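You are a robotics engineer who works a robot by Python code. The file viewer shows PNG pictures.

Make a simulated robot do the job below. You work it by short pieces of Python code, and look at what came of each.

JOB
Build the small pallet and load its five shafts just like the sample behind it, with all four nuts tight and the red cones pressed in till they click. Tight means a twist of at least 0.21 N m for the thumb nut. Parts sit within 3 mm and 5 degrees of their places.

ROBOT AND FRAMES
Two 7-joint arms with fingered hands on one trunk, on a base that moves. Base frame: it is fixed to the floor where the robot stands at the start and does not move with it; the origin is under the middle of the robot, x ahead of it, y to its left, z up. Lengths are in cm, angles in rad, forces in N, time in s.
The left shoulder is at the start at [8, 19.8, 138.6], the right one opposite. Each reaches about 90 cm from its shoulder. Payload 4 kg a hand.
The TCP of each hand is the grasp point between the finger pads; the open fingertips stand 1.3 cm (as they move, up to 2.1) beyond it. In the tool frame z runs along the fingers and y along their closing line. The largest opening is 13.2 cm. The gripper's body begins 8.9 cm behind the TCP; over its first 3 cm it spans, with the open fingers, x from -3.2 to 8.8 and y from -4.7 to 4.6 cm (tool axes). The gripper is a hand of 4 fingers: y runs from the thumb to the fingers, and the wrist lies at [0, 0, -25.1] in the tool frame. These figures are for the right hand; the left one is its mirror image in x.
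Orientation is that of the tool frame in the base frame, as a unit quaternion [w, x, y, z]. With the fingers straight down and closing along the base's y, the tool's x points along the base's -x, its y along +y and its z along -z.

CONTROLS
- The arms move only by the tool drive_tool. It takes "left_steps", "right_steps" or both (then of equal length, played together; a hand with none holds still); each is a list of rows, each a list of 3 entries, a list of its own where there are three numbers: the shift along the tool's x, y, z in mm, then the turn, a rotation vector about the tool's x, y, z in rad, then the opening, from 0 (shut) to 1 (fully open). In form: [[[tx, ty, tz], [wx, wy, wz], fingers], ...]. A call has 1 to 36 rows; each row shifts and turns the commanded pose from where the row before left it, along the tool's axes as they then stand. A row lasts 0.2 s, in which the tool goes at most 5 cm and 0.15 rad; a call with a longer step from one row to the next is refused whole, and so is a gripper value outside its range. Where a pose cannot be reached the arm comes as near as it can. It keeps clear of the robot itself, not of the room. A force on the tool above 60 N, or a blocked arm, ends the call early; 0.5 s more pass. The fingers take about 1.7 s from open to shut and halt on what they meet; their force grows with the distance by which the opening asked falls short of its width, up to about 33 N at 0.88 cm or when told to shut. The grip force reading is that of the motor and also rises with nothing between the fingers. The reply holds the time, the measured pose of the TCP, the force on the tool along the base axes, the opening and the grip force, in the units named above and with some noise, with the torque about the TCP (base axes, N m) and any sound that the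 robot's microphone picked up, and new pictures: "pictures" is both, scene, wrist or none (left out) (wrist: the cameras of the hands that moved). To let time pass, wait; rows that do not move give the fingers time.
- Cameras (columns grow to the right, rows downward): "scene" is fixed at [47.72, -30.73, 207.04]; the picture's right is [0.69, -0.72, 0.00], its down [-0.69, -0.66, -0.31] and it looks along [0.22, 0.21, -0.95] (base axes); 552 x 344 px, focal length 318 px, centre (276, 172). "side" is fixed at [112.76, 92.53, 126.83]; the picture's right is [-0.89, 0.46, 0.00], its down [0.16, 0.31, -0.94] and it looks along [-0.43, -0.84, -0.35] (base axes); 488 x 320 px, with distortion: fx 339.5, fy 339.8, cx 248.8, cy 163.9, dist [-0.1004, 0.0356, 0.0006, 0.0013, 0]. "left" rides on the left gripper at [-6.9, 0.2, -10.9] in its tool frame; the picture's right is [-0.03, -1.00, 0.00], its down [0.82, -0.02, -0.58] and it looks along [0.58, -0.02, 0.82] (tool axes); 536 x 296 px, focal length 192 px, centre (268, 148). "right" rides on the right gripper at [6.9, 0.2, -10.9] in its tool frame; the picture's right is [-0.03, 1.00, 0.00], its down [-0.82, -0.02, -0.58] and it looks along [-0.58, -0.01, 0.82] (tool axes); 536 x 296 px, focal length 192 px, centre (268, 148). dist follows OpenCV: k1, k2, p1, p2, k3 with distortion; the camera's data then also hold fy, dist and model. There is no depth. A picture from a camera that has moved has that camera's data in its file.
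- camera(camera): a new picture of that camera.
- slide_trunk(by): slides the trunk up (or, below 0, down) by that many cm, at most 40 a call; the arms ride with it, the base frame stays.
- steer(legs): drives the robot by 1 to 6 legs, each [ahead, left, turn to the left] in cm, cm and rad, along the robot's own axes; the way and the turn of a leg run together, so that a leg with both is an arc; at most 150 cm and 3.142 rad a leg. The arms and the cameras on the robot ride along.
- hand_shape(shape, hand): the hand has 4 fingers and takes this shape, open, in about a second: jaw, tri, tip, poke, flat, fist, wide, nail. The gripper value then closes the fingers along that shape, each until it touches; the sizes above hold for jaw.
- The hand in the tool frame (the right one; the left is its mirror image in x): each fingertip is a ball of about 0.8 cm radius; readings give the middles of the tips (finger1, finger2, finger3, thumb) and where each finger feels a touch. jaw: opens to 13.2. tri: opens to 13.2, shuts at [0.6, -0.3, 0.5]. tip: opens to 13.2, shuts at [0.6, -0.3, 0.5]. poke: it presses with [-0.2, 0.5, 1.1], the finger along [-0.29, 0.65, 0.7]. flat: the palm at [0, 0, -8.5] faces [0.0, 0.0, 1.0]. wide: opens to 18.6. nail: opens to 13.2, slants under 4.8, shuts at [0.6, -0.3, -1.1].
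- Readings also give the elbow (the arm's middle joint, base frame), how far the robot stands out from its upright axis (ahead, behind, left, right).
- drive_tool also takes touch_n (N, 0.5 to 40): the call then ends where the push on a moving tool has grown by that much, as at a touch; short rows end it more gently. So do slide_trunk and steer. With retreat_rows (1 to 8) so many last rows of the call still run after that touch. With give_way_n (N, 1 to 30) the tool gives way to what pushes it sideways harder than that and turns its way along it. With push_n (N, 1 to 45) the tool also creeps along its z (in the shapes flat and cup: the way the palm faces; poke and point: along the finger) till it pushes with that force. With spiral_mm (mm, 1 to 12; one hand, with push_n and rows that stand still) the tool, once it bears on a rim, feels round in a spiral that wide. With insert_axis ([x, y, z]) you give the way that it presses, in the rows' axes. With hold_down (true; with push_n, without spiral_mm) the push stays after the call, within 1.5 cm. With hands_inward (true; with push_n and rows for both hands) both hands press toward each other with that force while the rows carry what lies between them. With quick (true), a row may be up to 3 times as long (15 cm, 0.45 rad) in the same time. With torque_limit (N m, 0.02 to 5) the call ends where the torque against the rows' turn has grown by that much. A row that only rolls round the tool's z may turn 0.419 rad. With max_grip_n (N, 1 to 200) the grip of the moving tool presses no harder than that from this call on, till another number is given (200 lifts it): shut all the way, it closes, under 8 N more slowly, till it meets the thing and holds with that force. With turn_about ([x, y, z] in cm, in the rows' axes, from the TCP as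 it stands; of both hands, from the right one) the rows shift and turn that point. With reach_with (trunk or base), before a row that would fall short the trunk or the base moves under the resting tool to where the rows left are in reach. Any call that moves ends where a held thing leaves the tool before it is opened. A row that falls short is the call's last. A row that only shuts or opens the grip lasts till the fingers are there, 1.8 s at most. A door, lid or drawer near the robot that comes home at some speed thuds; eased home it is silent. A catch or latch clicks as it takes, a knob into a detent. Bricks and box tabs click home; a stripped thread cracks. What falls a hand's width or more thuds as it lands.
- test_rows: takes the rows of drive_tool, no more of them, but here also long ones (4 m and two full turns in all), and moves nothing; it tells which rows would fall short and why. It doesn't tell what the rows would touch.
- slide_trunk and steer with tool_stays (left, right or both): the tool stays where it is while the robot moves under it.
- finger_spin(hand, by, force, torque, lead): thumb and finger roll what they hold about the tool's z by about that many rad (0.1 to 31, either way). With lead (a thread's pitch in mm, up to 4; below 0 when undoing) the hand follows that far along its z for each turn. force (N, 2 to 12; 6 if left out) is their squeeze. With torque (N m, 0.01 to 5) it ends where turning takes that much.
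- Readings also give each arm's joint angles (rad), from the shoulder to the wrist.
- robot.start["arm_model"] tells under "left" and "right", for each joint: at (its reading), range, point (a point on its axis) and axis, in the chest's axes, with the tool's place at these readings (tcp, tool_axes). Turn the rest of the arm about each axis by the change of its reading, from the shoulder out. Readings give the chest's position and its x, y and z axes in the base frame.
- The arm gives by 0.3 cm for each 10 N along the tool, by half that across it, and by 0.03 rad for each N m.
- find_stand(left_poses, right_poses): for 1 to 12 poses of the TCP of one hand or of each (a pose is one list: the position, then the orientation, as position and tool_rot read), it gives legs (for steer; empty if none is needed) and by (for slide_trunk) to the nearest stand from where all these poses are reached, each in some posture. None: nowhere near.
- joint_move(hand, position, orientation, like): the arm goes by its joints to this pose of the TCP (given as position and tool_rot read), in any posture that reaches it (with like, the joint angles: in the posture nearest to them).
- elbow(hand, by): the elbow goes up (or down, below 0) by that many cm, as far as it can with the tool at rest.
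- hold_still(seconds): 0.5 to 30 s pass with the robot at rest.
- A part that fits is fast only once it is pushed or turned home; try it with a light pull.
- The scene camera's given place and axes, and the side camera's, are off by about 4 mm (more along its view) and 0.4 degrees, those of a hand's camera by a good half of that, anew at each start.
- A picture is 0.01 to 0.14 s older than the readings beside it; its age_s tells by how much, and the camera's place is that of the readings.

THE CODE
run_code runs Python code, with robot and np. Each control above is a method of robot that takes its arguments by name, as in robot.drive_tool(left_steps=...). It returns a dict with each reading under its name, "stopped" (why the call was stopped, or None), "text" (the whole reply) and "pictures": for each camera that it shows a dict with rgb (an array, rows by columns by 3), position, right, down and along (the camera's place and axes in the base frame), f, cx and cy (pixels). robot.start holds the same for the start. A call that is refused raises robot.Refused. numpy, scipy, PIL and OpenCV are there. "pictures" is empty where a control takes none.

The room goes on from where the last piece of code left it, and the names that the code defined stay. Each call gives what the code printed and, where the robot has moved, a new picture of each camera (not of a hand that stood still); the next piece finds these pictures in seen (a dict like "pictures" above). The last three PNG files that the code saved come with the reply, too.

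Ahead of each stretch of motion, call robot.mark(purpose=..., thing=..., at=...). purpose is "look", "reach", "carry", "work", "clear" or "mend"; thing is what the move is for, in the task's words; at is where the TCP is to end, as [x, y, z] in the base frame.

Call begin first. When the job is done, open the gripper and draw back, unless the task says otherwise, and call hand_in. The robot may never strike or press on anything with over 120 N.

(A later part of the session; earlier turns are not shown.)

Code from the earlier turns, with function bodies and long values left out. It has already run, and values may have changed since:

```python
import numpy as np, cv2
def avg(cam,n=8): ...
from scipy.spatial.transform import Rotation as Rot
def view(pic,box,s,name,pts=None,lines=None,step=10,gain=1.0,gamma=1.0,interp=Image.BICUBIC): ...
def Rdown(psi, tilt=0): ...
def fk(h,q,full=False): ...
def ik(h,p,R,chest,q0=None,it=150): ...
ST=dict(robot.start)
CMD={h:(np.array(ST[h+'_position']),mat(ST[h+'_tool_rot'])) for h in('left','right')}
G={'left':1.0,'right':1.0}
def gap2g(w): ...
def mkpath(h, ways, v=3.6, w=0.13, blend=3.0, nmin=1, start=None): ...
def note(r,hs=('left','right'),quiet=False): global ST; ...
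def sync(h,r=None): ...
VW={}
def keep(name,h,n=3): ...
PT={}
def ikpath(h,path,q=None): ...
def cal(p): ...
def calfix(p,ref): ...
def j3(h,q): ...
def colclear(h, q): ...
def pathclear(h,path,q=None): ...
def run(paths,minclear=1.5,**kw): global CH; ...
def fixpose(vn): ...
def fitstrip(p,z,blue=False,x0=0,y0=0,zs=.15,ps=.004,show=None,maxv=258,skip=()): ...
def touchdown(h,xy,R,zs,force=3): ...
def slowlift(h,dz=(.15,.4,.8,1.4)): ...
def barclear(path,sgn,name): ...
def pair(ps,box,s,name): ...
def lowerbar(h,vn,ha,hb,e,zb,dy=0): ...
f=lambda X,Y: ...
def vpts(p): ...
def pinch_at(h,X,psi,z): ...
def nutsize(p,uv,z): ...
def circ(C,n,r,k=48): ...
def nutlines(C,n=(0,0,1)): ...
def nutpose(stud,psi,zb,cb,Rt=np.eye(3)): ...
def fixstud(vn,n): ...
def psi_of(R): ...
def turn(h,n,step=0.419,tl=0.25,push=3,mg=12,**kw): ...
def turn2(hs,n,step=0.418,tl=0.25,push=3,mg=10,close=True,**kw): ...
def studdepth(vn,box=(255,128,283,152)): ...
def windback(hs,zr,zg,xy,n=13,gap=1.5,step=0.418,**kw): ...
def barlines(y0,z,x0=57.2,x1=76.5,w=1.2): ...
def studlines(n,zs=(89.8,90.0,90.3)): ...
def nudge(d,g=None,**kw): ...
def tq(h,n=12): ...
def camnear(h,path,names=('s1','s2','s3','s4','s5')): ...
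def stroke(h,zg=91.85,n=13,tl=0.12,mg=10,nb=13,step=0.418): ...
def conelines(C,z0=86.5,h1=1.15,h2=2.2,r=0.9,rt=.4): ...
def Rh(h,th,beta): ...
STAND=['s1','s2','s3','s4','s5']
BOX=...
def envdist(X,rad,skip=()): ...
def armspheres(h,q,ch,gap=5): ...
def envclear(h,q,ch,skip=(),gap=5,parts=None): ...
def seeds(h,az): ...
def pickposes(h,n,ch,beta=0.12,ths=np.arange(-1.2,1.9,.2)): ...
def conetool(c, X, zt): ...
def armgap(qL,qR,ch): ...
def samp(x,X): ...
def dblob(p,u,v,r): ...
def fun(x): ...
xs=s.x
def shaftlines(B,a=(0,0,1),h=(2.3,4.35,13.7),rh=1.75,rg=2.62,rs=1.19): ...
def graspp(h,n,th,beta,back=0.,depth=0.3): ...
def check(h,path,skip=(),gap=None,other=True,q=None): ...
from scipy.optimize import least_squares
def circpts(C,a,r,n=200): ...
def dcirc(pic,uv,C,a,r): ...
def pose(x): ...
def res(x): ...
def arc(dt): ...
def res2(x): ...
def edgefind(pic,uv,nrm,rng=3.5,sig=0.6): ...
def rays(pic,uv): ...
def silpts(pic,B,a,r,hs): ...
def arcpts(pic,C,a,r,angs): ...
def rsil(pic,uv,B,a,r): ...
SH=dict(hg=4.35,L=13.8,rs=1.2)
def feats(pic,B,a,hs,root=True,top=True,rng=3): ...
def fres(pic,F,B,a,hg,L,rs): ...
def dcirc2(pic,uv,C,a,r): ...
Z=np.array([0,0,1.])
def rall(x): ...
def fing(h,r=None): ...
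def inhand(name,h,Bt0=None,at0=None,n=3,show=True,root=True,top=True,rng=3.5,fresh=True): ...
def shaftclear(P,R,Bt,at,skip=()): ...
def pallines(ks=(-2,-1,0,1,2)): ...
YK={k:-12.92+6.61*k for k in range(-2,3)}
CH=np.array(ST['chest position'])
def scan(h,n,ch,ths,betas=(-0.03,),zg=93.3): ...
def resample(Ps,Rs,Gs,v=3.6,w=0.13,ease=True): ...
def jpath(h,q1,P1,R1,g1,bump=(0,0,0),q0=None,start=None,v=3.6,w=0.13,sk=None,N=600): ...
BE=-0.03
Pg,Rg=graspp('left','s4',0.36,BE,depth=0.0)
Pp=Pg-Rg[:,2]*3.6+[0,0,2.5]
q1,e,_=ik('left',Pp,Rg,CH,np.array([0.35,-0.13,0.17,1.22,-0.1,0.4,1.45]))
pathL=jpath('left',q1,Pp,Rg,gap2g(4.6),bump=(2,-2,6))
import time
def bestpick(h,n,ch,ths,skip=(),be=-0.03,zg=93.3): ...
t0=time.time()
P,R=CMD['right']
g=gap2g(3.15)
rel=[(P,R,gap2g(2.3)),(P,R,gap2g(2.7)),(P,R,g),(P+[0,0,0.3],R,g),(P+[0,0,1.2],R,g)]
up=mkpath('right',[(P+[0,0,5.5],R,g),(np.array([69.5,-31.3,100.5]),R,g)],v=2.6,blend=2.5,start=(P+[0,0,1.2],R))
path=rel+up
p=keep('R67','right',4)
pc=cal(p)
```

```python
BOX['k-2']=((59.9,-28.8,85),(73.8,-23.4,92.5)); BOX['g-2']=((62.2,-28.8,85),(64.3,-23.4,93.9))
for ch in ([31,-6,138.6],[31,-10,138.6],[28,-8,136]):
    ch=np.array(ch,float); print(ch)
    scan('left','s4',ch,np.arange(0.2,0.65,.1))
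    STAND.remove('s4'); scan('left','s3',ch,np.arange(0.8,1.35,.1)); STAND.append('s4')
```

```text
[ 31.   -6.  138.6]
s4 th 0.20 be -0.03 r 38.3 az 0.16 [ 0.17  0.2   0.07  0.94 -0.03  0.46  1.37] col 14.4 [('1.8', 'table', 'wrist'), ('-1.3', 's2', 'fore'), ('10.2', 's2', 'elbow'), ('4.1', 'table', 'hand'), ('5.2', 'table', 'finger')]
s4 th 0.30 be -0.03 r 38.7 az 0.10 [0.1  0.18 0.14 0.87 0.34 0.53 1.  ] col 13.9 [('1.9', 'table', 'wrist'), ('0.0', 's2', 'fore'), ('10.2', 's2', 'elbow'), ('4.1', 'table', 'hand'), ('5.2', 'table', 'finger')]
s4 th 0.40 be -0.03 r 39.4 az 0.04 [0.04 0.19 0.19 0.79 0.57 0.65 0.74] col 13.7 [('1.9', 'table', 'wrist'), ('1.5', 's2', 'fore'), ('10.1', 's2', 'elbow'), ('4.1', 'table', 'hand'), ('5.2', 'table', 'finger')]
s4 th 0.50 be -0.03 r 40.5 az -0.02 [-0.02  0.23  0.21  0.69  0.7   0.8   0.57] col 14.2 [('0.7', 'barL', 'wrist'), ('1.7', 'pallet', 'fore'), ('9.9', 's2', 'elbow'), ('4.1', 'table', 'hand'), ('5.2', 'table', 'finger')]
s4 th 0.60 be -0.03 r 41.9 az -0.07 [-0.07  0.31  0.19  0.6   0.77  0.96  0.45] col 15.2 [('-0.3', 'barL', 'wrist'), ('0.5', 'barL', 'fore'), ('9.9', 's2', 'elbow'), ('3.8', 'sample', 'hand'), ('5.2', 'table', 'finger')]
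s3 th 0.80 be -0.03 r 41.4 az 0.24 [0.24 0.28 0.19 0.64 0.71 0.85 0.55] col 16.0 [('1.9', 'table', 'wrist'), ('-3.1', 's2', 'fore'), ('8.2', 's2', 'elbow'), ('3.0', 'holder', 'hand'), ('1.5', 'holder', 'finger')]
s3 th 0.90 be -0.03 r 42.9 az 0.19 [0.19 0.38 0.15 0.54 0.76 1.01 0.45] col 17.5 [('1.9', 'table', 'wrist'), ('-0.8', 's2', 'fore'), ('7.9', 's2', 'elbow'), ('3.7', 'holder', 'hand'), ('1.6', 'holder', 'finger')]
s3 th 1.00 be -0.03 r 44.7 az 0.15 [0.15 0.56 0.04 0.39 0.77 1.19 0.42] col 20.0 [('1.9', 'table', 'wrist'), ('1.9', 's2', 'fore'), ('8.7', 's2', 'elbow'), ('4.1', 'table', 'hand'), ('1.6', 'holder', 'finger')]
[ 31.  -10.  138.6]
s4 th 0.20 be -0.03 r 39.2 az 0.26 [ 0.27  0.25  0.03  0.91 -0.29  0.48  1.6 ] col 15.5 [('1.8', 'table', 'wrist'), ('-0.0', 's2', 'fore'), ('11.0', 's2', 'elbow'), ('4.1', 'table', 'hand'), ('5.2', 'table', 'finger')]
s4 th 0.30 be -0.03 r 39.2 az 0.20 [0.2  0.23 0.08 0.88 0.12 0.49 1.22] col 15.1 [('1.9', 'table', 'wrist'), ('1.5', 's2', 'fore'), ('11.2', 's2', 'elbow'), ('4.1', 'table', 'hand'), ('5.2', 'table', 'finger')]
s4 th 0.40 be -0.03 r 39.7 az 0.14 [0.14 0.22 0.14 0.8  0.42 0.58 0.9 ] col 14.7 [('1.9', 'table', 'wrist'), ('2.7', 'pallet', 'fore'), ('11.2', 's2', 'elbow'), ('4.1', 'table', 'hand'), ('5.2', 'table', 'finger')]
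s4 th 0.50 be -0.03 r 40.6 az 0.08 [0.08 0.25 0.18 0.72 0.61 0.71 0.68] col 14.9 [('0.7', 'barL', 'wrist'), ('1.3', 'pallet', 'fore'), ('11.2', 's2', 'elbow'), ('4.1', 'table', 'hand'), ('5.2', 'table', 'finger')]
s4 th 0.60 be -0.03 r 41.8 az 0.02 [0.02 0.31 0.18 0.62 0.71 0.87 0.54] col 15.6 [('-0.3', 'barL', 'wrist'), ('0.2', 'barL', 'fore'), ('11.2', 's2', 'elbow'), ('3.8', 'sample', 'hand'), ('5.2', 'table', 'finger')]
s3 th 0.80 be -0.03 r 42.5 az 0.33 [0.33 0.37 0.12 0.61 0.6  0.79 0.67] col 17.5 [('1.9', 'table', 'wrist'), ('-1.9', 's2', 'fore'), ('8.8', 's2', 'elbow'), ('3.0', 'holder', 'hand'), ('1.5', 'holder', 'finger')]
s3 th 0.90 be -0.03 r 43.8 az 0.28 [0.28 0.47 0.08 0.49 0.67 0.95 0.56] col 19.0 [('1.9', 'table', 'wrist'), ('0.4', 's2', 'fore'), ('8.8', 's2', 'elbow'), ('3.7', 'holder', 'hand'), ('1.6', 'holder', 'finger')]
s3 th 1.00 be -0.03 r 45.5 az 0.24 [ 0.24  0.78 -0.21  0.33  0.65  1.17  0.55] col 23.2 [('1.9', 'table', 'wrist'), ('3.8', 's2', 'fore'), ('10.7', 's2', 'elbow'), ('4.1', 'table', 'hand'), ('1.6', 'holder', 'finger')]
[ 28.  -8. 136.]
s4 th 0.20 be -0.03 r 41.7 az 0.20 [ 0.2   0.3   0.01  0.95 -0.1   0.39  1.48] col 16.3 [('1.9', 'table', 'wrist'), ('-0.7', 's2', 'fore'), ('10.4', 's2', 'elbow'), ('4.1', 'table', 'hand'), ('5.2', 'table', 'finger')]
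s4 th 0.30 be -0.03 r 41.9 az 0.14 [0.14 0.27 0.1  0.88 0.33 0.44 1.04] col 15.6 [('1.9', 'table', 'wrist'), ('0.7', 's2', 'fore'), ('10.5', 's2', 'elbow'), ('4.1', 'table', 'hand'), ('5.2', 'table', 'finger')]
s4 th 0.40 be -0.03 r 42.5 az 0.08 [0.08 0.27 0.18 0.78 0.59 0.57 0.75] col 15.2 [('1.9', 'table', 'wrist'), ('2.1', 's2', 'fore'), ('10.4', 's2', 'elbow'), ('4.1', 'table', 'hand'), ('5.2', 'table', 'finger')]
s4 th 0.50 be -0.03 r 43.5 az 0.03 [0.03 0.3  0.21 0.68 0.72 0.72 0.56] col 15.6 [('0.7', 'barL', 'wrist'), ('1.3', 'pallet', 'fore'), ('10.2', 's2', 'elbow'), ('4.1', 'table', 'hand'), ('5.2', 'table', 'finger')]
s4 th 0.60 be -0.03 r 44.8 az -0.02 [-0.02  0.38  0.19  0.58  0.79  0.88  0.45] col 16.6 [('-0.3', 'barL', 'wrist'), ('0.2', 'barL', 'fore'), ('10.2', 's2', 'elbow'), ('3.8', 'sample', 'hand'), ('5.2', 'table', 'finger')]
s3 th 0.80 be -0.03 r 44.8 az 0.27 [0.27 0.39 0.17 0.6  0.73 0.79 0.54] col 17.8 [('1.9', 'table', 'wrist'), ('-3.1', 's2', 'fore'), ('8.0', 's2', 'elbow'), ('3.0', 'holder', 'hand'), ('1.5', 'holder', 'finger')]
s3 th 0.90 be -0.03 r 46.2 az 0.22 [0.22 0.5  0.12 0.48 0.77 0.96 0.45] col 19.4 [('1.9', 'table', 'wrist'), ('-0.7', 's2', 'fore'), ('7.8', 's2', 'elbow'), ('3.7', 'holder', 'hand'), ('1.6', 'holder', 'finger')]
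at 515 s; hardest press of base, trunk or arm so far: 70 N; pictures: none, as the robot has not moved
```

```python
for ch in ([6,-13.5,138.6],[10,-13.5,138.6],[13,-13.5,138.6],[10,-8,138.6],[14,-6,138.6]):
    ch=np.array(ch,float); print(ch)
    scan('left','s2',ch,np.arange(0.5,0.85,.1))
    STAND.remove('s2'); scan('left','s1',ch,np.arange(0.9,1.35,.2)); STAND.append('s2')
    for k in (-1,0):
        q,e,_=ik('left',np.array([68.3,YK[k],91.5]),Rdown(0),ch,np.array([-0.4,0,1.2,0.8,2.1,2.3,-2.2])); print('place',k,q.round(2),round(e,3))
```

```text
[  6.  -13.5 138.6]
s2 th 0.50 be -0.03 r 27.6 az 0.12 [ 0.12 -0.3   0.38  1.15  0.67  0.61  0.65] col 6.0 [('7.7', 'table', 'wrist'), ('13.9', 'table', 'fore'), ('37.9', 'table', 'elbow'), ('3.7', 'pallet', 'hand'), ('5.2', 'table', 'finger')]
s2 th 0.60 be -0.03 r 28.7 az 0.04 [ 0.04 -0.29  0.43  1.07  0.83  0.78  0.43] col 6.0 [('6.7', 'table', 'wrist'), ('12.8', 'table', 'fore'), ('36.9', 'table', 'elbow'), ('2.6', 'pallet', 'hand'), ('5.0', 'pallet', 'finger')]
s2 th 0.70 be -0.03 r 30.3 az -0.03 [-0.03 -0.24  0.44  1.01  0.91  0.95  0.28] col 6.5 [('5.5', 'table', 'wrist'), ('11.5', 'table', 'fore'), ('35.6', 'table', 'elbow'), ('1.6', 'pallet', 'hand'), ('4.6', 'pallet', 'finger')]
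s2 th 0.80 be -0.03 r 32.1 az -0.09 [-0.09 -0.18  0.44  0.95  0.95  1.12  0.17] col 7.5 [('4.3', 'table', 'wrist'), ('10.1', 'table', 'fore'), ('34.1', 'table', 'elbow'), ('0.9', 'pallet', 'hand'), ('4.4', 'pallet', 'finger')]
s1 th 0.90 be -0.03 r 42.7 az 0.43 [0.44 0.38 0.11 0.6  0.59 0.79 0.68] col 17.7 [('1.9', 'table', 'wrist'), ('6.1', 'table', 'fore'), ('27.5', 'barL', 'elbow'), ('4.1', 'table', 'hand'), ('5.2', 'table', 'finger')]
place -1 [-0.44  1.    0.09  0.32  2.63  1.7  -1.64] 0.0
place 0 [-0.34  0.7   0.4   0.44  2.55  1.86 -1.83] 0.0
[ 10.  -13.5 138.6]
s2 th 0.50 be -0.03 r 23.6 az 0.14 [ 0.14 -0.43  0.4   1.25  0.63  0.6   0.69] col 4.2 [('7.7', 'table', 'wrist'), ('13.9', 'table', 'fore'), ('37.8', 'table', 'elbow'), ('3.7', 'pallet', 'hand'), ('5.2', 'table', 'finger')]
s2 th 0.60 be -0.03 r 24.7 az 0.04 [ 0.05 -0.42  0.45  1.18  0.81  0.77  0.45] col 3.9 [('6.7', 'table', 'wrist'), ('12.8', 'table', 'fore'), ('36.9', 'table', 'elbow'), ('2.6', 'pallet', 'hand'), ('5.0', 'pallet', 'finger')]
s2 th 0.70 be -0.03 r 26.3 az -0.04 [-0.03 -0.38  0.48  1.12  0.91  0.95  0.28] col 4.5 [('5.5', 'table', 'wrist'), ('11.5', 'table', 'fore'), ('35.6', 'table', 'elbow'), ('1.6', 'pallet', 'hand'), ('4.6', 'pallet', 'finger')]
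s2 th 0.80 be -0.03 r 28.1 az -0.10 [-0.1  -0.32  0.48  1.06  0.96  1.13  0.16] col 5.4 [('4.3', 'table', 'wrist'), ('10.1', 'table', 'fore'), ('34.0', 'table', 'elbow'), ('0.9', 'pallet', 'hand'), ('4.4', 'pallet', 'finger')]
s1 th 0.90 be -0.03 r 39.1 az 0.48 [0.48 0.16 0.22 0.78 0.63 0.69 0.66] col 14.2 [('1.9', 'table', 'wrist'), ('5.8', 'table', 'fore'), ('26.7', 'barL', 'elbow'), ('4.1', 'table', 'hand'), ('5.2', 'table', 'finger')]
s1 th 1.10 be -0.03 r 41.9 az 0.37 [0.37 0.3  0.2  0.59 0.8  1.01 0.41] col 16.6 [('1.9', 'table', 'wrist'), ('5.3', 'table', 'fore'), ('24.3', 'barL', 'elbow'), ('4.1', 'table', 'hand'), ('5.2', 'table', 'finger')]
place -1 [-0.47  0.61  0.46  0.51  2.52  1.92 -1.72] 0.0
place 0 [-0.36  0.42  0.62  0.59  2.47  2.01 -1.88] 0.0
[ 13.  -13.5 138.6]
s2 th 0.50 be -0.03 r 20.6 az 0.16 [ 0.16 -0.51  0.39  1.32  0.58  0.6   0.74] col 3.0 [('7.7', 'table', 'wrist'), ('13.9', 'table', 'fore'), ('37.8', 'table', 'elbow'), ('3.7', 'pallet', 'hand'), ('5.2', 'table', 'finger')]
s2 th 0.60 be -0.03 r 21.7 az 0.05 [ 0.05 -0.51  0.46  1.25  0.79  0.78  0.47] col 2.6 [('6.7', 'table', 'wrist'), ('12.8', 'table', 'fore'), ('36.9', 'table', 'elbow'), ('2.6', 'pallet', 'hand'), ('5.0', 'pallet', 'finger')]
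s2 th 0.70 be -0.03 r 23.3 az -0.04 [-0.04 -0.48  0.49  1.19  0.9   0.96  0.29] col 3.3 [('5.5', 'table', 'wrist'), ('11.5', 'table', 'fore'), ('35.6', 'table', 'elbow'), ('1.6', 'pallet', 'hand'), ('4.6', 'pallet', 'finger')]
s2 th 0.80 be -0.03 r 25.1 az -0.11 [-0.11 -0.42  0.5   1.13  0.96  1.14  0.16] col 4.4 [('4.3', 'table', 'wrist'), ('10.1', 'table', 'fore'), ('34.0', 'table', 'elbow'), ('0.9', 'pallet', 'hand'), ('4.4', 'pallet', 'finger')]
s1 th 0.90 be -0.03 r 36.4 az 0.51 [0.52 0.04 0.27 0.89 0.64 0.64 0.68] col 12.1 [('1.9', 'table', 'wrist'), ('5.6', 'table', 'fore'), ('26.1', 'table', 'elbow'), ('4.1', 'table', 'hand'), ('5.2', 'table', 'finger')]
s1 th 1.10 be -0.03 r 39.1 az 0.40 [0.4  0.14 0.29 0.72 0.83 0.95 0.38] col 13.9 [('1.8', 'table', 'wrist'), ('5.1', 'table', 'fore'), ('23.8', 'barL', 'elbow'), ('4.1', 'table', 'hand'), ('5.2', 'table', 'finger')]
s1 th 1.30 be -0.03 r 42.9 az 0.32 [0.32 0.37 0.18 0.5  0.87 1.28 0.25] col 17.6 [('1.8', 'table', 'wrist'), ('5.5', 'table', 'fore'), ('21.2', 'barL', 'elbow'), ('4.1', 'table', 'hand'), ('5.2', 'table', 'finger')]
place -1 [-0.5   0.43  0.6   0.61  2.47  2.02 -1.75] 0.0
place 0 [-0.38  0.26  0.75  0.69  2.43  2.09 -1.9 ] 0.0
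[ 10.   -8.  138.6]
s2 th 0.50 be -0.03 r 23.5 az -0.09 [-0.09 -0.46  0.47  1.2   0.83  0.82  0.42] col 3.9 [('7.7', 'table', 'wrist'), ('13.9', 'table', 'fore'), ('38.0', 'table', 'elbow'), ('3.7', 'pallet', 'hand'), ('5.2', 'table', 'finger')]
s2 th 0.60 be -0.03 r 25.1 az -0.18 [-0.17 -0.42  0.49  1.14  0.92  1.    0.26] col 4.9 [('6.7', 'table', 'wrist'), ('12.7', 'table', 'fore'), ('36.6', 'table', 'elbow'), ('2.6', 'pallet', 'hand'), ('5.0', 'pallet', 'finger')]
s2 th 0.70 be -0.03 r 27.0 az -0.24 [-0.24 -0.36  0.49  1.08  0.97  1.17  0.14] col 5.9 [('5.5', 'table', 'wrist'), ('11.4', 'table', 'fore'), ('34.9', 'table', 'elbow'), ('1.6', 'pallet', 'hand'), ('4.6', 'pallet', 'finger')]
s2 th 0.80 be -0.03 r 29.2 az -0.29 [-0.29 -0.29  0.48  1.02  0.98  1.34  0.04] col 6.8 [('4.3', 'table', 'wrist'), ('10.0', 'table', 'fore'), ('33.2', 'table', 'elbow'), ('0.9', 'pallet', 'hand'), ('4.4', 'pallet', 'finger')]
s1 th 0.90 be -0.03 r 36.9 az 0.34 [0.35 0.04 0.32 0.83 0.78 0.79 0.48] col 12.2 [('1.9', 'table', 'wrist'), ('5.8', 'table', 'fore'), ('27.6', 'table', 'elbow'), ('4.1', 'table', 'hand'), ('5.2', 'table', 'finger')]
s1 th 1.10 be -0.03 r 40.2 az 0.24 [0.24 0.2  0.28 0.65 0.88 1.12 0.28] col 14.7 [('1.8', 'table', 'wrist'), ('5.2', 'table', 'fore'), ('25.6', 'table', 'elbow'), ('4.1', 'table', 'hand'), ('5.2', 'table', 'finger')]
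s1 th 1.30 be -0.03 r 44.5 az 0.18 [0.18 0.53 0.08 0.38 0.87 1.44 0.23] col 19.6 [('1.9', 'table', 'wrist'), ('5.8', 'table', 'fore'), ('22.9', 'barL', 'elbow'), ('4.1', 'table', 'hand'), ('5.2', 'table', 'finger')]
place -1 [-0.55  0.87  0.22  0.39  2.59  1.78 -1.57] 0.0
place 0 [-0.45  0.58  0.49  0.53  2.51  1.94 -1.75] 0.0
[ 14.   -6.  138.6]
s2 th 0.50 be -0.03 r 19.8 az -0.21 [-0.21 -0.58  0.5   1.26  0.87  0.95  0.34] col 5.0 [('7.7', 'table', 'wrist'), ('13.9', 'table', 'fore'), ('37.6', 'table', 'elbow'), ('3.7', 'pallet', 'hand'), ('5.2', 'table', 'finger')]
s2 th 0.60 be -0.03 r 21.7 az -0.30 [-0.3  -0.54  0.51  1.21  0.94  1.14  0.19] col 6.2 [('6.7', 'table', 'wrist'), ('12.6', 'table', 'fore'), ('36.0', 'table', 'elbow'), ('2.6', 'pallet', 'hand'), ('5.0', 'pallet', 'finger')]
s2 th 0.70 be -0.03 r 23.8 az -0.36 [-0.36 -0.47  0.51  1.16  0.97  1.31  0.07] col 7.0 [('5.5', 'table', 'wrist'), ('11.3', 'table', 'fore'), ('34.2', 'table', 'elbow'), ('1.6', 'pallet', 'hand'), ('4.6', 'pallet', 'finger')]
s2 th 0.80 be -0.03 r 26.1 az -0.41 [-0.4  -0.4   0.51  1.1   0.98  1.47 -0.03] col 7.5 [('4.3', 'table', 'wrist'), ('9.8', 'table', 'fore'), ('32.3', 'table', 'elbow'), ('0.9', 'pallet', 'hand'), ('4.4', 'pallet', 'finger')]
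s1 th 0.90 be -0.03 r 32.4 az 0.33 [ 0.33 -0.15  0.39  0.97  0.83  0.79  0.43] col 9.0 [('1.9', 'table', 'wrist'), ('5.7', 'table', 'fore'), ('27.5', 'table', 'elbow'), ('4.1', 'table', 'hand'), ('5.2', 'table', 'finger')]
s1 th 1.10 be -0.03 r 35.8 az 0.22 [ 0.22 -0.02  0.38  0.82  0.93  1.12  0.2 ] col 11.0 [('1.8', 'table', 'wrist'), ('4.9', 'table', 'fore'), ('25.2', 'table', 'elbow'), ('4.1', 'table', 'hand'), ('5.2', 'table', 'finger')]
s1 th 1.30 be -0.03 r 40.2 az 0.15 [0.15 0.19 0.3  0.63 0.94 1.43 0.08] col 14.3 [('1.8', 'table', 'wrist'), ('5.2', 'table', 'fore'), ('22.6', 'barL', 'elbow'), ('4.1', 'table', 'hand'), ('5.2', 'table', 'finger')]
place -1 [-0.62  0.66  0.4   0.52  2.53  1.91 -1.57] 0.0
place 0 [-0.52  0.41  0.62  0.63  2.46  2.04 -1.73] 0.0
at 515 s; hardest press of base, trunk or arm so far: 70 N; pictures: none, as the robot has not moved
```

```python
q=np.array(ST['left_joint angles']); ch0=np.array(ST['chest position']); P0,R0=CMD['left']
for t in np.linspace(0,1,30):
    ch=ch0+t*np.array([-32.5,2.0,0]); q,e,_=ik('left',P0,R0,ch,q)
print(q.round(2),e,ch)
def geo(h,R0,R1,sgn,N=400):
    rv=Rot.from_matrix(R1@R0.T).as_rotvec(); ang=np.linalg.norm(rv); ax=rv/ang
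    if sgn<0: ax,ang=-ax,2*np.pi-ang
    return [Rot.from_rotvec(ax*ang*t).as_matrix()@R0 for t in np.linspace(0,1,N)],ang
def bez(pts,N=400):
    pts=[np.array(p,float) for p in pts]; out=[]
    for t in np.linspace(0,1,N):
        A=pts
        while len(A)>1: A=[a+(b-a)*t for a,b in zip(A[:-1],A[1:])]
        out.append(A[0])
    return out
Pg,Rg=graspp('left','s2',0.55,BE,depth=0.0); Pp=Pg-Rg[:,2]*3.6+[0,0,1.5]
for sg in (1,-1):
    Rs,ang=geo('left',R0,Rg,sg); print(sg,ang,Rs[200][:,2])
CHs=CH; CH=ch
```

```text
[-0.05  0.45  0.48  0.99  2.16  2.49  0.65] 9.25993241144336e-06 [  9.04 -11.56 138.37]
1 2.764778960421729 [ 0.19  0.8  -0.56]
-1 3.5184063467578572 [ 0.77 -0.53 -0.36]
at 515 s; hardest press of base, trunk or arm so far: 70 N; pictures: none, as the robot has not moved
```

```python
Rs,ang=geo('left',R0,Rg,1)
Ps=bez([P0,(60,4,102),(53,15,101),Pp])
Gs=np.linspace(G['left'],gap2g(4.6),400)
pathL=resample(Ps,Rs,Gs)
o=ikpath('left',pathL,q)
for i,((qq,e,_),(P,R,g)) in enumerate(zip(o,pathL)):
    print(i,P.round(1),qq.round(2),'e%.3f'%e,'col %.1f'%colclear('left',qq),'env %.1f %s %s'%envclear('left',qq,CH,(),gap=g*13.2))
CH=CHs
```

```text
0 [69.1  5.4 98.3] [-0.07  0.43  0.51  0.98  2.11  2.52  0.61] e0.000 col 17.1 env 5.0 coneL finger
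1 [68.2  5.3 98.7] [-0.1   0.39  0.58  0.96  2.01  2.57  0.51] e0.000 col 16.4 env 5.2 coneL finger
2 [67.   5.3 99.1] [-0.14  0.34  0.67  0.92  1.87  2.62  0.4 ] e0.000 col 15.3 env 5.3 coneL finger
3 [65.8  5.5 99.5] [-0.19  0.28  0.76  0.88  1.75  2.64  0.29] e0.000 col 14.2 env 5.3 coneL finger
4 [64.6  5.8 99.8] [-0.23  0.21  0.84  0.84  1.65  2.65  0.21] e0.000 col 13.1 env 5.3 coneL finger
5 [ 63.5   6.2 100. ] [-0.27  0.15  0.91  0.82  1.56  2.65  0.13] e0.000 col 12.1 env 5.4 coneL finger
6 [ 62.5   6.7 100.2] [-0.31  0.08  0.97  0.81  1.49  2.62  0.07] e0.000 col 11.0 env 5.6 barL finger
7 [ 61.5   7.3 100.3] [-0.35  0.02  1.01  0.81  1.43  2.59  0.02] e0.000 col 10.1 env 5.5 barL finger
8 [ 60.7   7.9 100.4] [-0.38 -0.05  1.04  0.83  1.38  2.54 -0.02] e0.000 col 9.4 env 5.3 barL finger
9 [ 59.9   8.7 100.4] [-0.41 -0.12  1.06  0.85  1.34  2.48 -0.06] e0.000 col 8.8 env 5.1 barL finger
10 [ 59.2   9.5 100.3] [-0.43 -0.19  1.06  0.89  1.31  2.41 -0.08] e0.000 col 8.4 env 5.0 barL finger
11 [ 58.6  10.3 100.2] [-0.46 -0.26  1.06  0.93  1.29  2.33 -0.09] e0.000 col 8.3 env 4.7 barL finger
12 [ 58.1  11.2 100. ] [-0.47 -0.33  1.05  0.97  1.27  2.24 -0.1 ] e0.000 col 8.3 env 4.9 barL finger
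13 [57.7 12.1 99.8] [-0.49 -0.39  1.04  1.01  1.27  2.15 -0.09] e0.000 col 8.4 env 5.4 barL finger
14 [57.4 13.  99.5] [-0.49 -0.45  1.02  1.05  1.26  2.04 -0.08] e0.000 col 8.5 env 6.0 pallet finger
15 [57.2 13.9 99.1] [-0.49 -0.51  1.    1.08  1.26  1.92 -0.07] e0.000 col 8.5 env 6.8 barL finger
16 [57.2 14.8 98.7] [-0.48 -0.57  0.97  1.1   1.25  1.8  -0.04] e0.000 col 8.3 env 6.7 s2 finger
17 [57.3 15.8 98.1] [-0.45 -0.61  0.94  1.12  1.23  1.66 -0.01] e0.000 col 8.0 env 6.1 s2 finger
18 [57.6 16.6 97.6] [-0.41 -0.65  0.91  1.13  1.21  1.51  0.04] e0.000 col 7.6 env 5.4 s2 finger
19 [58.  17.5 97. ] [-0.35 -0.67  0.87  1.13  1.17  1.36  0.09] e0.000 col 6.9 env 4.5 barL finger
20 [58.5 18.3 96.3] [-0.28 -0.68  0.83  1.13  1.1   1.19  0.17] e0.000 col 5.9 env 3.9 pallet finger
21 [59.3 19.  95.5] [-0.18 -0.68  0.79  1.12  1.    1.02  0.26] e0.000 col 4.5 env 3.4 pallet finger
22 [59.9 19.5 94.9] [-0.11 -0.66  0.74  1.11  0.89  0.9   0.36] e0.000 col 3.4 env 3.0 s2 finger
23 [60.1 19.7 94.7] [-0.07 -0.65  0.73  1.11  0.84  0.85  0.4 ] e0.000 col 2.9 env 2.8 s2 finger
at 515 s; hardest press of base, trunk or arm so far: 70 N; pictures: none, as the robot has not moved
```

```python
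robot.mark(purpose='reach',thing='shaft',at=[float(x) for x in Pg])
r=robot.steer(legs=[[-32.5,3.0,0.0]],tool_stays='left'); note(r,['left','right'],False)
CH=np.array(ST['chest position']); sync('left'); sync('right'); print(CH,ST['robot x, y, heading'],ST['left_joint angles'],ST['right_joint angles'])
P0,R0=CMD['left']; Rs,ang=geo('left',R0,Rg,1); Ps=bez([P0,(60,4,102),(53,15,101),Pp]); pathL=resample(Ps,Rs,Gs)
o=check('left',pathL)
```

```text
left t 522.5 p [69.44  5.46 98.05] dcmd [-0.1   0.02 -0.09] drot(mrad) [-2. -4.  2.] F [-0.2, -0.2, 0.3] T [0.01, 0.02, 0.02] gap 4.03 grip 0.0
right t 522.5 p [ 37.18 -28.47 100.32] dcmd [-32.32   2.83  -0.18] drot(mrad) [ 2. -4.  6.] F [-0.5, 0.1, -0.2] T [-0.01, 0.04, -0.03] gap 3.21 grip 0.0
{'hardest press of base, trunk or arm so far': '70 N', 'stops so far': 1}
[  9.24 -10.77 138.43] [8.91, -10.53, 0.007] [-0.072, 0.442, 0.473, 1.026, 2.142, 2.52, 0.646] [-0.094, -1.176, 1.333, 1.852, 2.014, 2.676, -2.604]
0 [69.   5.4 98.2] [-0.08  0.42  0.49  1.02  2.1   2.53  0.61] e0.000 col 17.0 env 4.9 coneL finger arms 24.7
1 [68.1  5.3 98.6] [-0.11  0.39  0.56  0.99  1.99  2.58  0.52] e0.000 col 16.3 env 5.1 coneL finger arms 24.0
2 [66.9  5.4 99. ] [-0.16  0.33  0.65  0.95  1.86  2.64  0.4 ] e0.000 col 15.2 env 5.3 coneL finger arms 23.2
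3 [65.7  5.5 99.4] [-0.2   0.27  0.74  0.9   1.74  2.67  0.29] e0.000 col 14.2 env 5.3 coneL finger arms 22.4
4 [64.6  5.8 99.7] [-0.25  0.21  0.82  0.87  1.63  2.68  0.2 ] e0.000 col 13.1 env 5.3 coneL finger arms 21.8
5 [ 63.5   6.2 100. ] [-0.29  0.15  0.89  0.84  1.55  2.67  0.13] e0.000 col 12.1 env 5.4 coneL finger arms 21.0
6 [ 62.4   6.7 100.2] [-0.33  0.08  0.95  0.82  1.47  2.65  0.06] e0.000 col 11.0 env 5.5 barL finger arms 19.8
7 [ 61.5   7.3 100.3] [-0.36  0.02  1.    0.82  1.41  2.61  0.01] e0.000 col 10.2 env 5.4 barL finger arms 18.7
8 [ 60.6   7.9 100.4] [-0.4  -0.05  1.02  0.84  1.36  2.57 -0.03] e0.000 col 9.5 env 5.3 barL finger arms 17.5
9 [ 59.8   8.7 100.4] [-0.43 -0.11  1.04  0.86  1.32  2.51 -0.06] e0.000 col 8.9 env 5.1 barL finger arms 16.6
10 [ 59.2   9.5 100.3] [-0.45 -0.18  1.05  0.9   1.29  2.44 -0.09] e0.000 col 8.6 env 5.0 barL finger arms 15.0
11 [ 58.6  10.3 100.2] [-0.48 -0.25  1.05  0.94  1.27  2.36 -0.1 ] e0.000 col 8.5 env 4.7 barL finger arms 13.7
12 [ 58.1  11.2 100. ] [-0.49 -0.31  1.04  0.98  1.26  2.27 -0.11] e0.000 col 8.5 env 4.9 barL finger arms 12.9
13 [57.7 12.1 99.8] [-0.51 -0.38  1.02  1.02  1.25  2.18 -0.1 ] e0.000 col 8.7 env 5.4 barL finger arms 12.2
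14 [57.4 13.  99.5] [-0.51 -0.44  1.    1.05  1.24  2.07 -0.09] e0.000 col 8.7 env 6.0 pallet finger arms 11.2
15 [57.2 13.9 99.1] [-0.51 -0.5   0.98  1.08  1.24  1.96 -0.08] e0.000 col 8.7 env 6.8 barL finger arms 11.0
16 [57.2 14.8 98.7] [-0.5  -0.55  0.95  1.11  1.23  1.83 -0.05] e0.000 col 8.6 env 6.7 s2 finger arms 11.5
17 [57.3 15.8 98.1] [-0.48 -0.6   0.92  1.13  1.22  1.69 -0.02] e0.000 col 8.3 env 6.1 s2 finger arms 12.9
18 [57.6 16.6 97.6] [-0.44 -0.64  0.89  1.14  1.2   1.55  0.02] e0.000 col 7.9 env 5.4 s2 finger arms 14.7
19 [58.  17.5 97. ] [-0.38 -0.66  0.86  1.14  1.16  1.39  0.08] e0.000 col 7.3 env 4.5 barL finger arms 17.0
20 [58.5 18.3 96.3] [-0.31 -0.68  0.82  1.14  1.1   1.23  0.15] e0.000 col 6.3 env 3.9 pallet finger arms 19.5
21 [59.3 19.  95.5] [-0.22 -0.67  0.78  1.13  1.01  1.06  0.24] e0.000 col 5.1 env 3.4 pallet finger arms 22.2
22 [59.9 19.5 94.9] [-0.14 -0.66  0.74  1.12  0.91  0.94  0.33] e0.000 col 4.0 env 3.0 s2 finger arms 24.1
23 [60.1 19.7 94.7] [-0.11 -0.65  0.72  1.12  0.86  0.89  0.37] e0.000 col 3.5 env 2.8 s2 finger arms 24.9
every row is in reach
at 522 s; hardest press of base, trunk or arm so far: 70 N; pictures: scene, right, side
```

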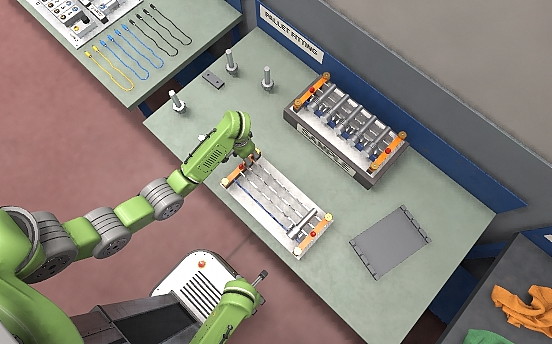

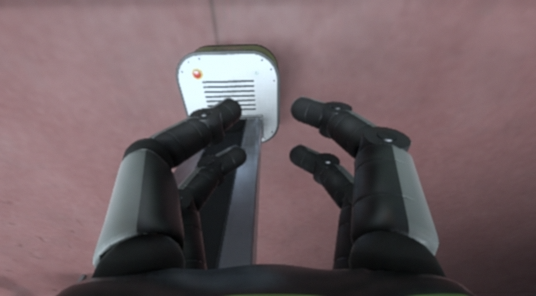

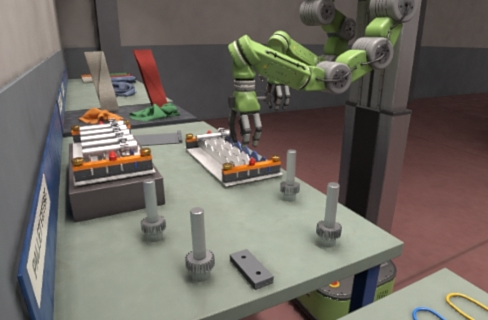

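```python
ps,_=avg('scene',16); ps=calfix(ps,'S0'); pd,_=avg('side',16); pd=calfix(pd,'D0')
def shl(B):
    B=np.array(B,float); L=shaftlines(B,(1,0,0),h=(2.3,SH['hg'],SH['L']),rs=SH['rs']); return [L[0],L[1],L[2],L[4]]
mine=shl([59.96,YK[-2],91.24])
sm=sum([[[samp(xs,X) for X in l] for l in shl([59.96,YK[k],91.24])] for k in (-2,0,2)],[])
view(ps,(275,195,345,265),12,'a.png',lines=mine)
view(ps,(280,70,410,190),9,'b.png',lines=sm)
view(ps,(280,70,410,190),9,'c.png')
```

```text
at 522 s; hardest press of base, trunk or arm so far: 70 N; pictures: a.png, b.png, c.png
```

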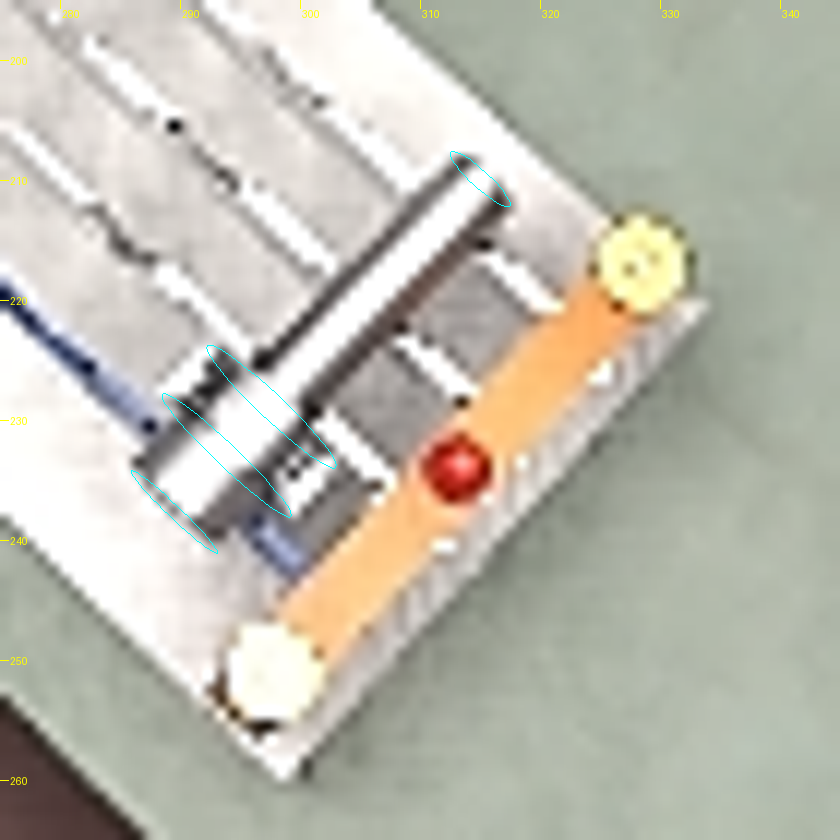

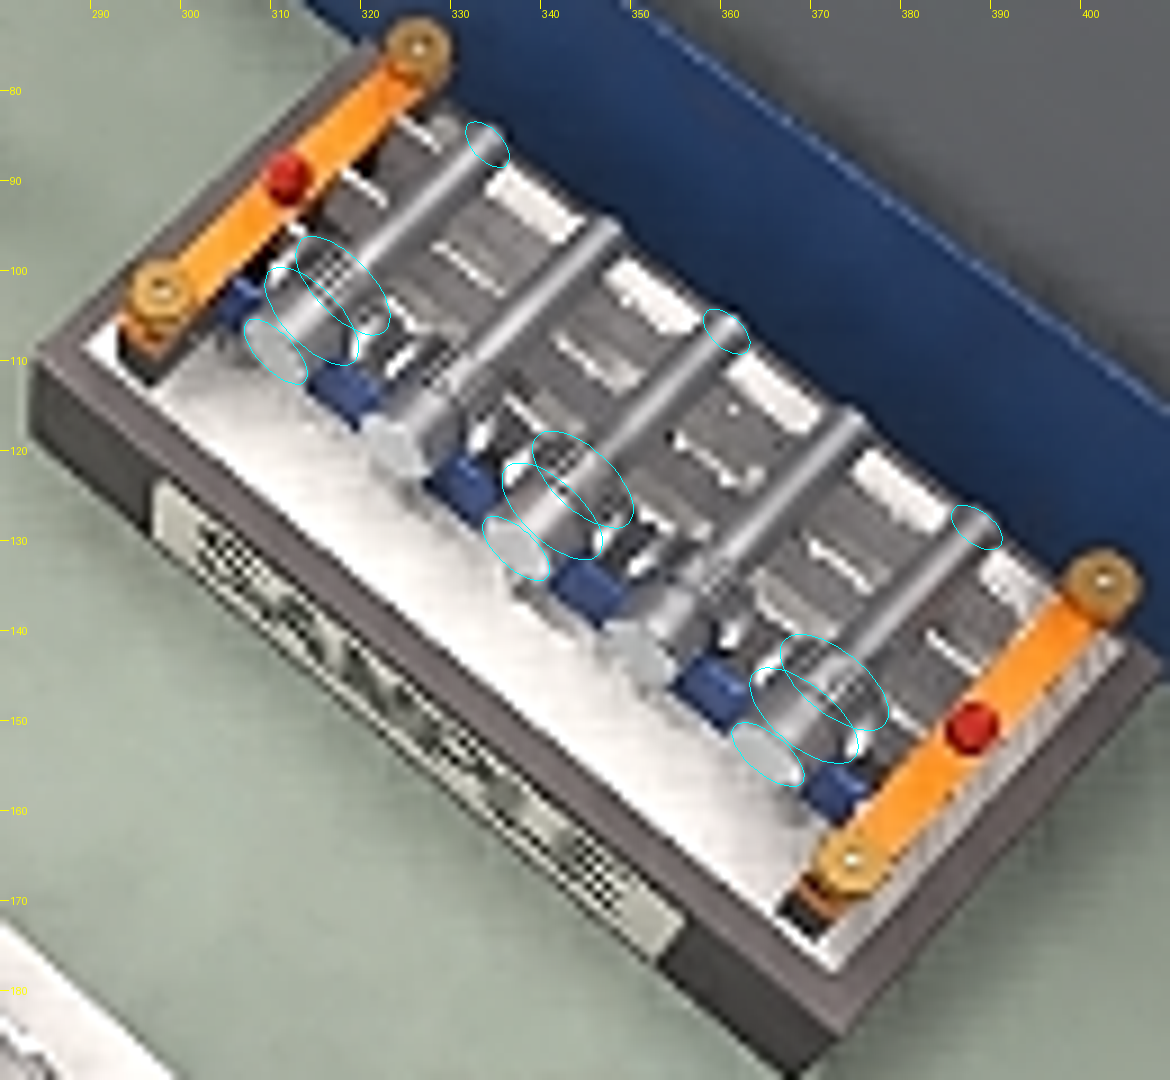

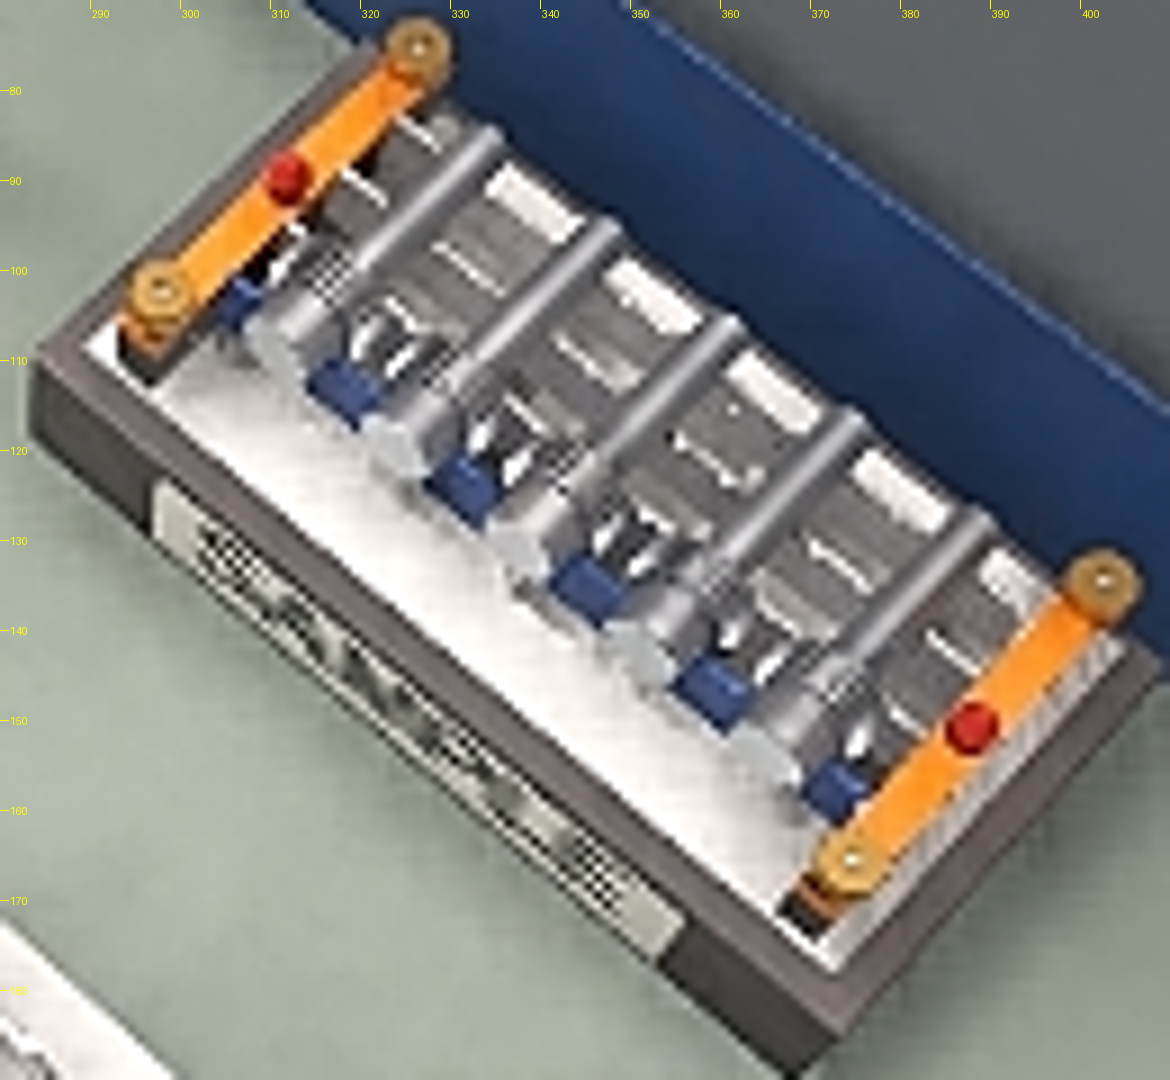

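```python
r=run({'left':pathL},pics=None,max_grip_n=200)
def standfit(name,h,n,nimg=4,rng=4.5,fresh=True,show=True):
    p=keep(name,h,nimg) if fresh else VW[name]; pc=cal(p); B=np.r_[PT[n][:2],85.02]; x=B.copy()
    for it in range(3):
        F=feats(pc,x,Z,np.linspace(6.2,13,20),True,True,rng if it==0 else 2)
        s=least_squares(lambda x:np.r_[fres(pc,F,x,Z,SH['hg'],SH['L'],SH['rs'])/.3,(x[2]-85.02)/.15],x,loss='cauchy',x_scale=.1); x=s.x
    P,R=p['tcp'],p['R']; t=R.T@(np.r_[x[:2],P[2]]-P)
    print(name,'base',x.round(2),'old',B.round(2),'axis at TCP height (tool)',t.round(2),'h of TCP',round(P[2]-x[2],2),'med',np.median(np.abs(s.fun*.3)).round(2),{k:len(v) for k,v in F.items()})
    if show: view(pc,(188,10,348,250),4.5,'a.png',lines=shaftlines(x,Z,h=(2.3,SH['hg'],SH['L']),rs=SH['rs']))
    return x,t
_=standfit('R58','right','s5',fresh=False,show=False)
x,t=standfit('L81','left','s2'); print(ST['left_joint angles'],colclear('left',np.array(ST['left_joint angles'])))
```

```text
left t 528.1 p [60.22 19.7  94.94] dcmd [0.09 0.01 0.26] drot(mrad) [2. 4. 6.] F [0.0, 0.0, -0.4] T [0.0, 0.02, -0.01] gap 4.56 grip 0.0
{"left joints allow a turn about the tool's z of": [3.491, -2.793], 'hardest press of base, trunk or arm so far': '70 N', 'stops so far': 1}
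R58 base [ 86.18 -38.16  84.92] old [ 86.19 -38.18  85.02] axis at TCP height (tool) [-0.01  0.14  0.26] h of TCP 8.4 med 0.15 {'sil': 38, 'root': 7, 'top': 7}
L81 cam in tool [ -6.93   0.24 -10.82] [[-0.0255, -0.9997, 0.0006], [0.8151, -0.0211, -0.5789], [0.5787, -0.0142, 0.8153]]
L81 base [63.75 21.88 85.13] old [63.63 21.83 85.02] axis at TCP height (tool) [ 0.11 -0.01  4.15] h of TCP 9.81 med 0.12 {'sil': 40, 'root': 7, 'top': 7}
[-0.124, -0.656, 0.742, 1.117, 0.878, 0.894, 0.339] 3.7063162186955707
at 528 s; hardest press of base, trunk or arm so far: 70 N; pictures: scene, left, side, a.png
```

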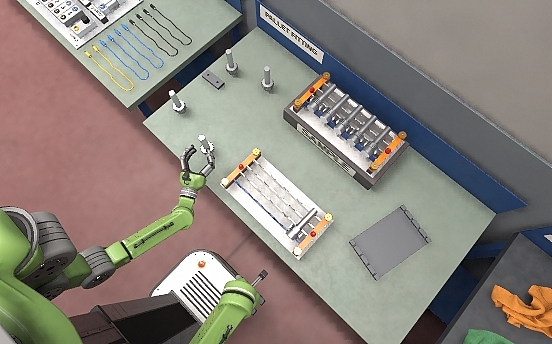

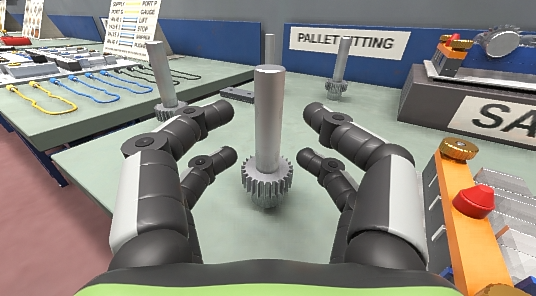

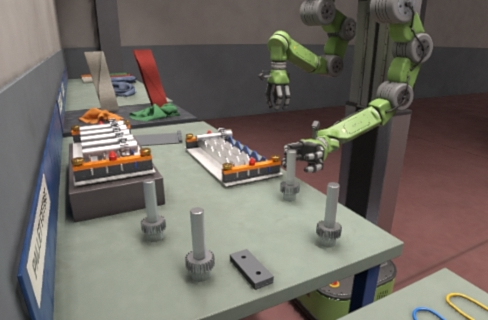

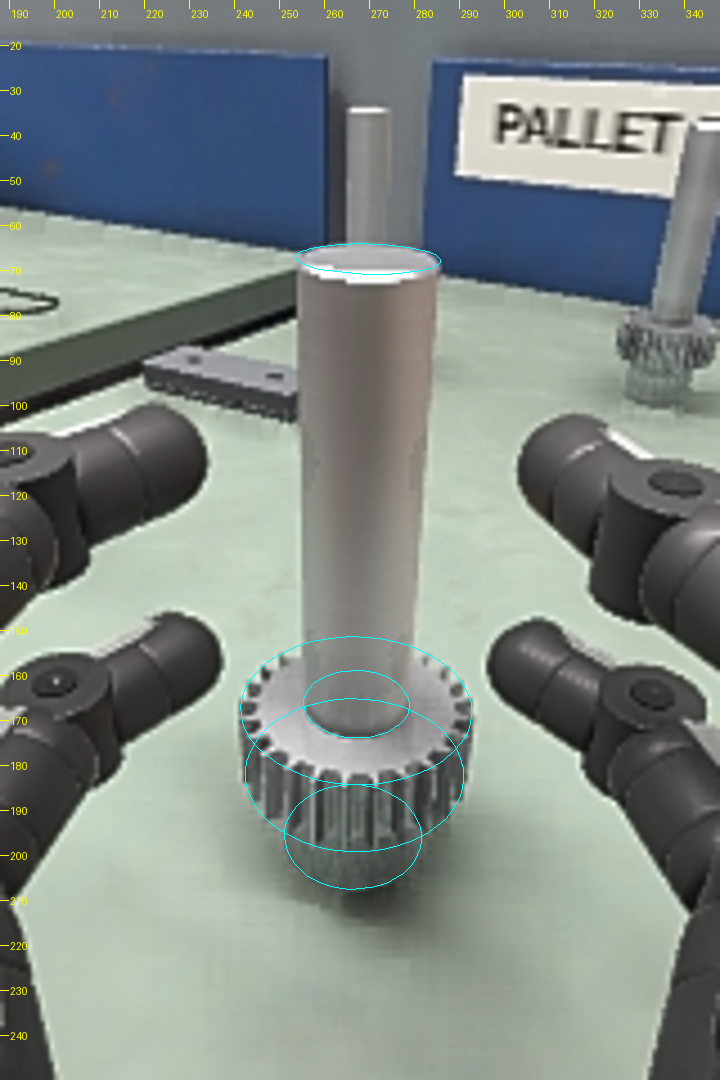

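```python
def approach(h,t,hT,depth=0.47,hg=8.35,gap=3.8,y0=0.03):
    P,R=CMD[h]; f=R[:,2].copy(); f[2]=0; f/=np.linalg.norm(f)
    return P+f*(t[2]-depth)+R[:,1]*(t[1]-y0)+np.array([0,0,hg-hT]),R,gap2g(gap)
PT['s2'][:2]=x[:2]
w=approach('left',t,VW['L81']['tcp'][2]-x[2])
path=mkpath('left',[w],v=1.5,blend=1.5); print(pathclear('left',path))
r=run({'left':path},pics=None)
x,t=standfit('L82','left','s2'); print(ST['left_fingertips'])
```

```text
(np.float64(2.8), 2, np.float64(0.0), array([-0.02, -0.5 ,  0.66,  1.01,  0.78,  0.82,  0.48]), np.float64(107.7))
left t 529.5 p [63.38 21.55 93.49] dcmd [ 0.09 -0.03  0.27] drot(mrad) [-0.  6.  5.] F [1.0, -0.6, 0.1] T [0.0, -0.03, 0.0] gap 3.8 grip 0.1
{"left joints allow a turn about the tool's z of": [3.665, -2.618], 'hardest press of base, trunk or arm so far': '70 N', 'stops so far': 1}
L82 cam in tool [ -6.75   0.17 -10.78] [[-0.0258, -0.9996, 0.0001], [0.8169, -0.0212, -0.5765], [0.5763, -0.0149, 0.8171]]
L82 base [63.75 21.9  85.15] old [63.75 21.88 85.02] axis at TCP height (tool) [0.01 0.1  0.5 ] h of TCP 8.34 med 0.2 {'sil': 40, 'root': 7, 'top': 7}
[[-1.82, 2.54, 0.47], [1.85, 2.72, 0.45], [1.84, -2.64, 0.5], [-1.82, -2.68, 0.51]]
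at 529 s; hardest press of base, trunk or arm so far: 70 N; pictures: scene, left, side, a.png
```

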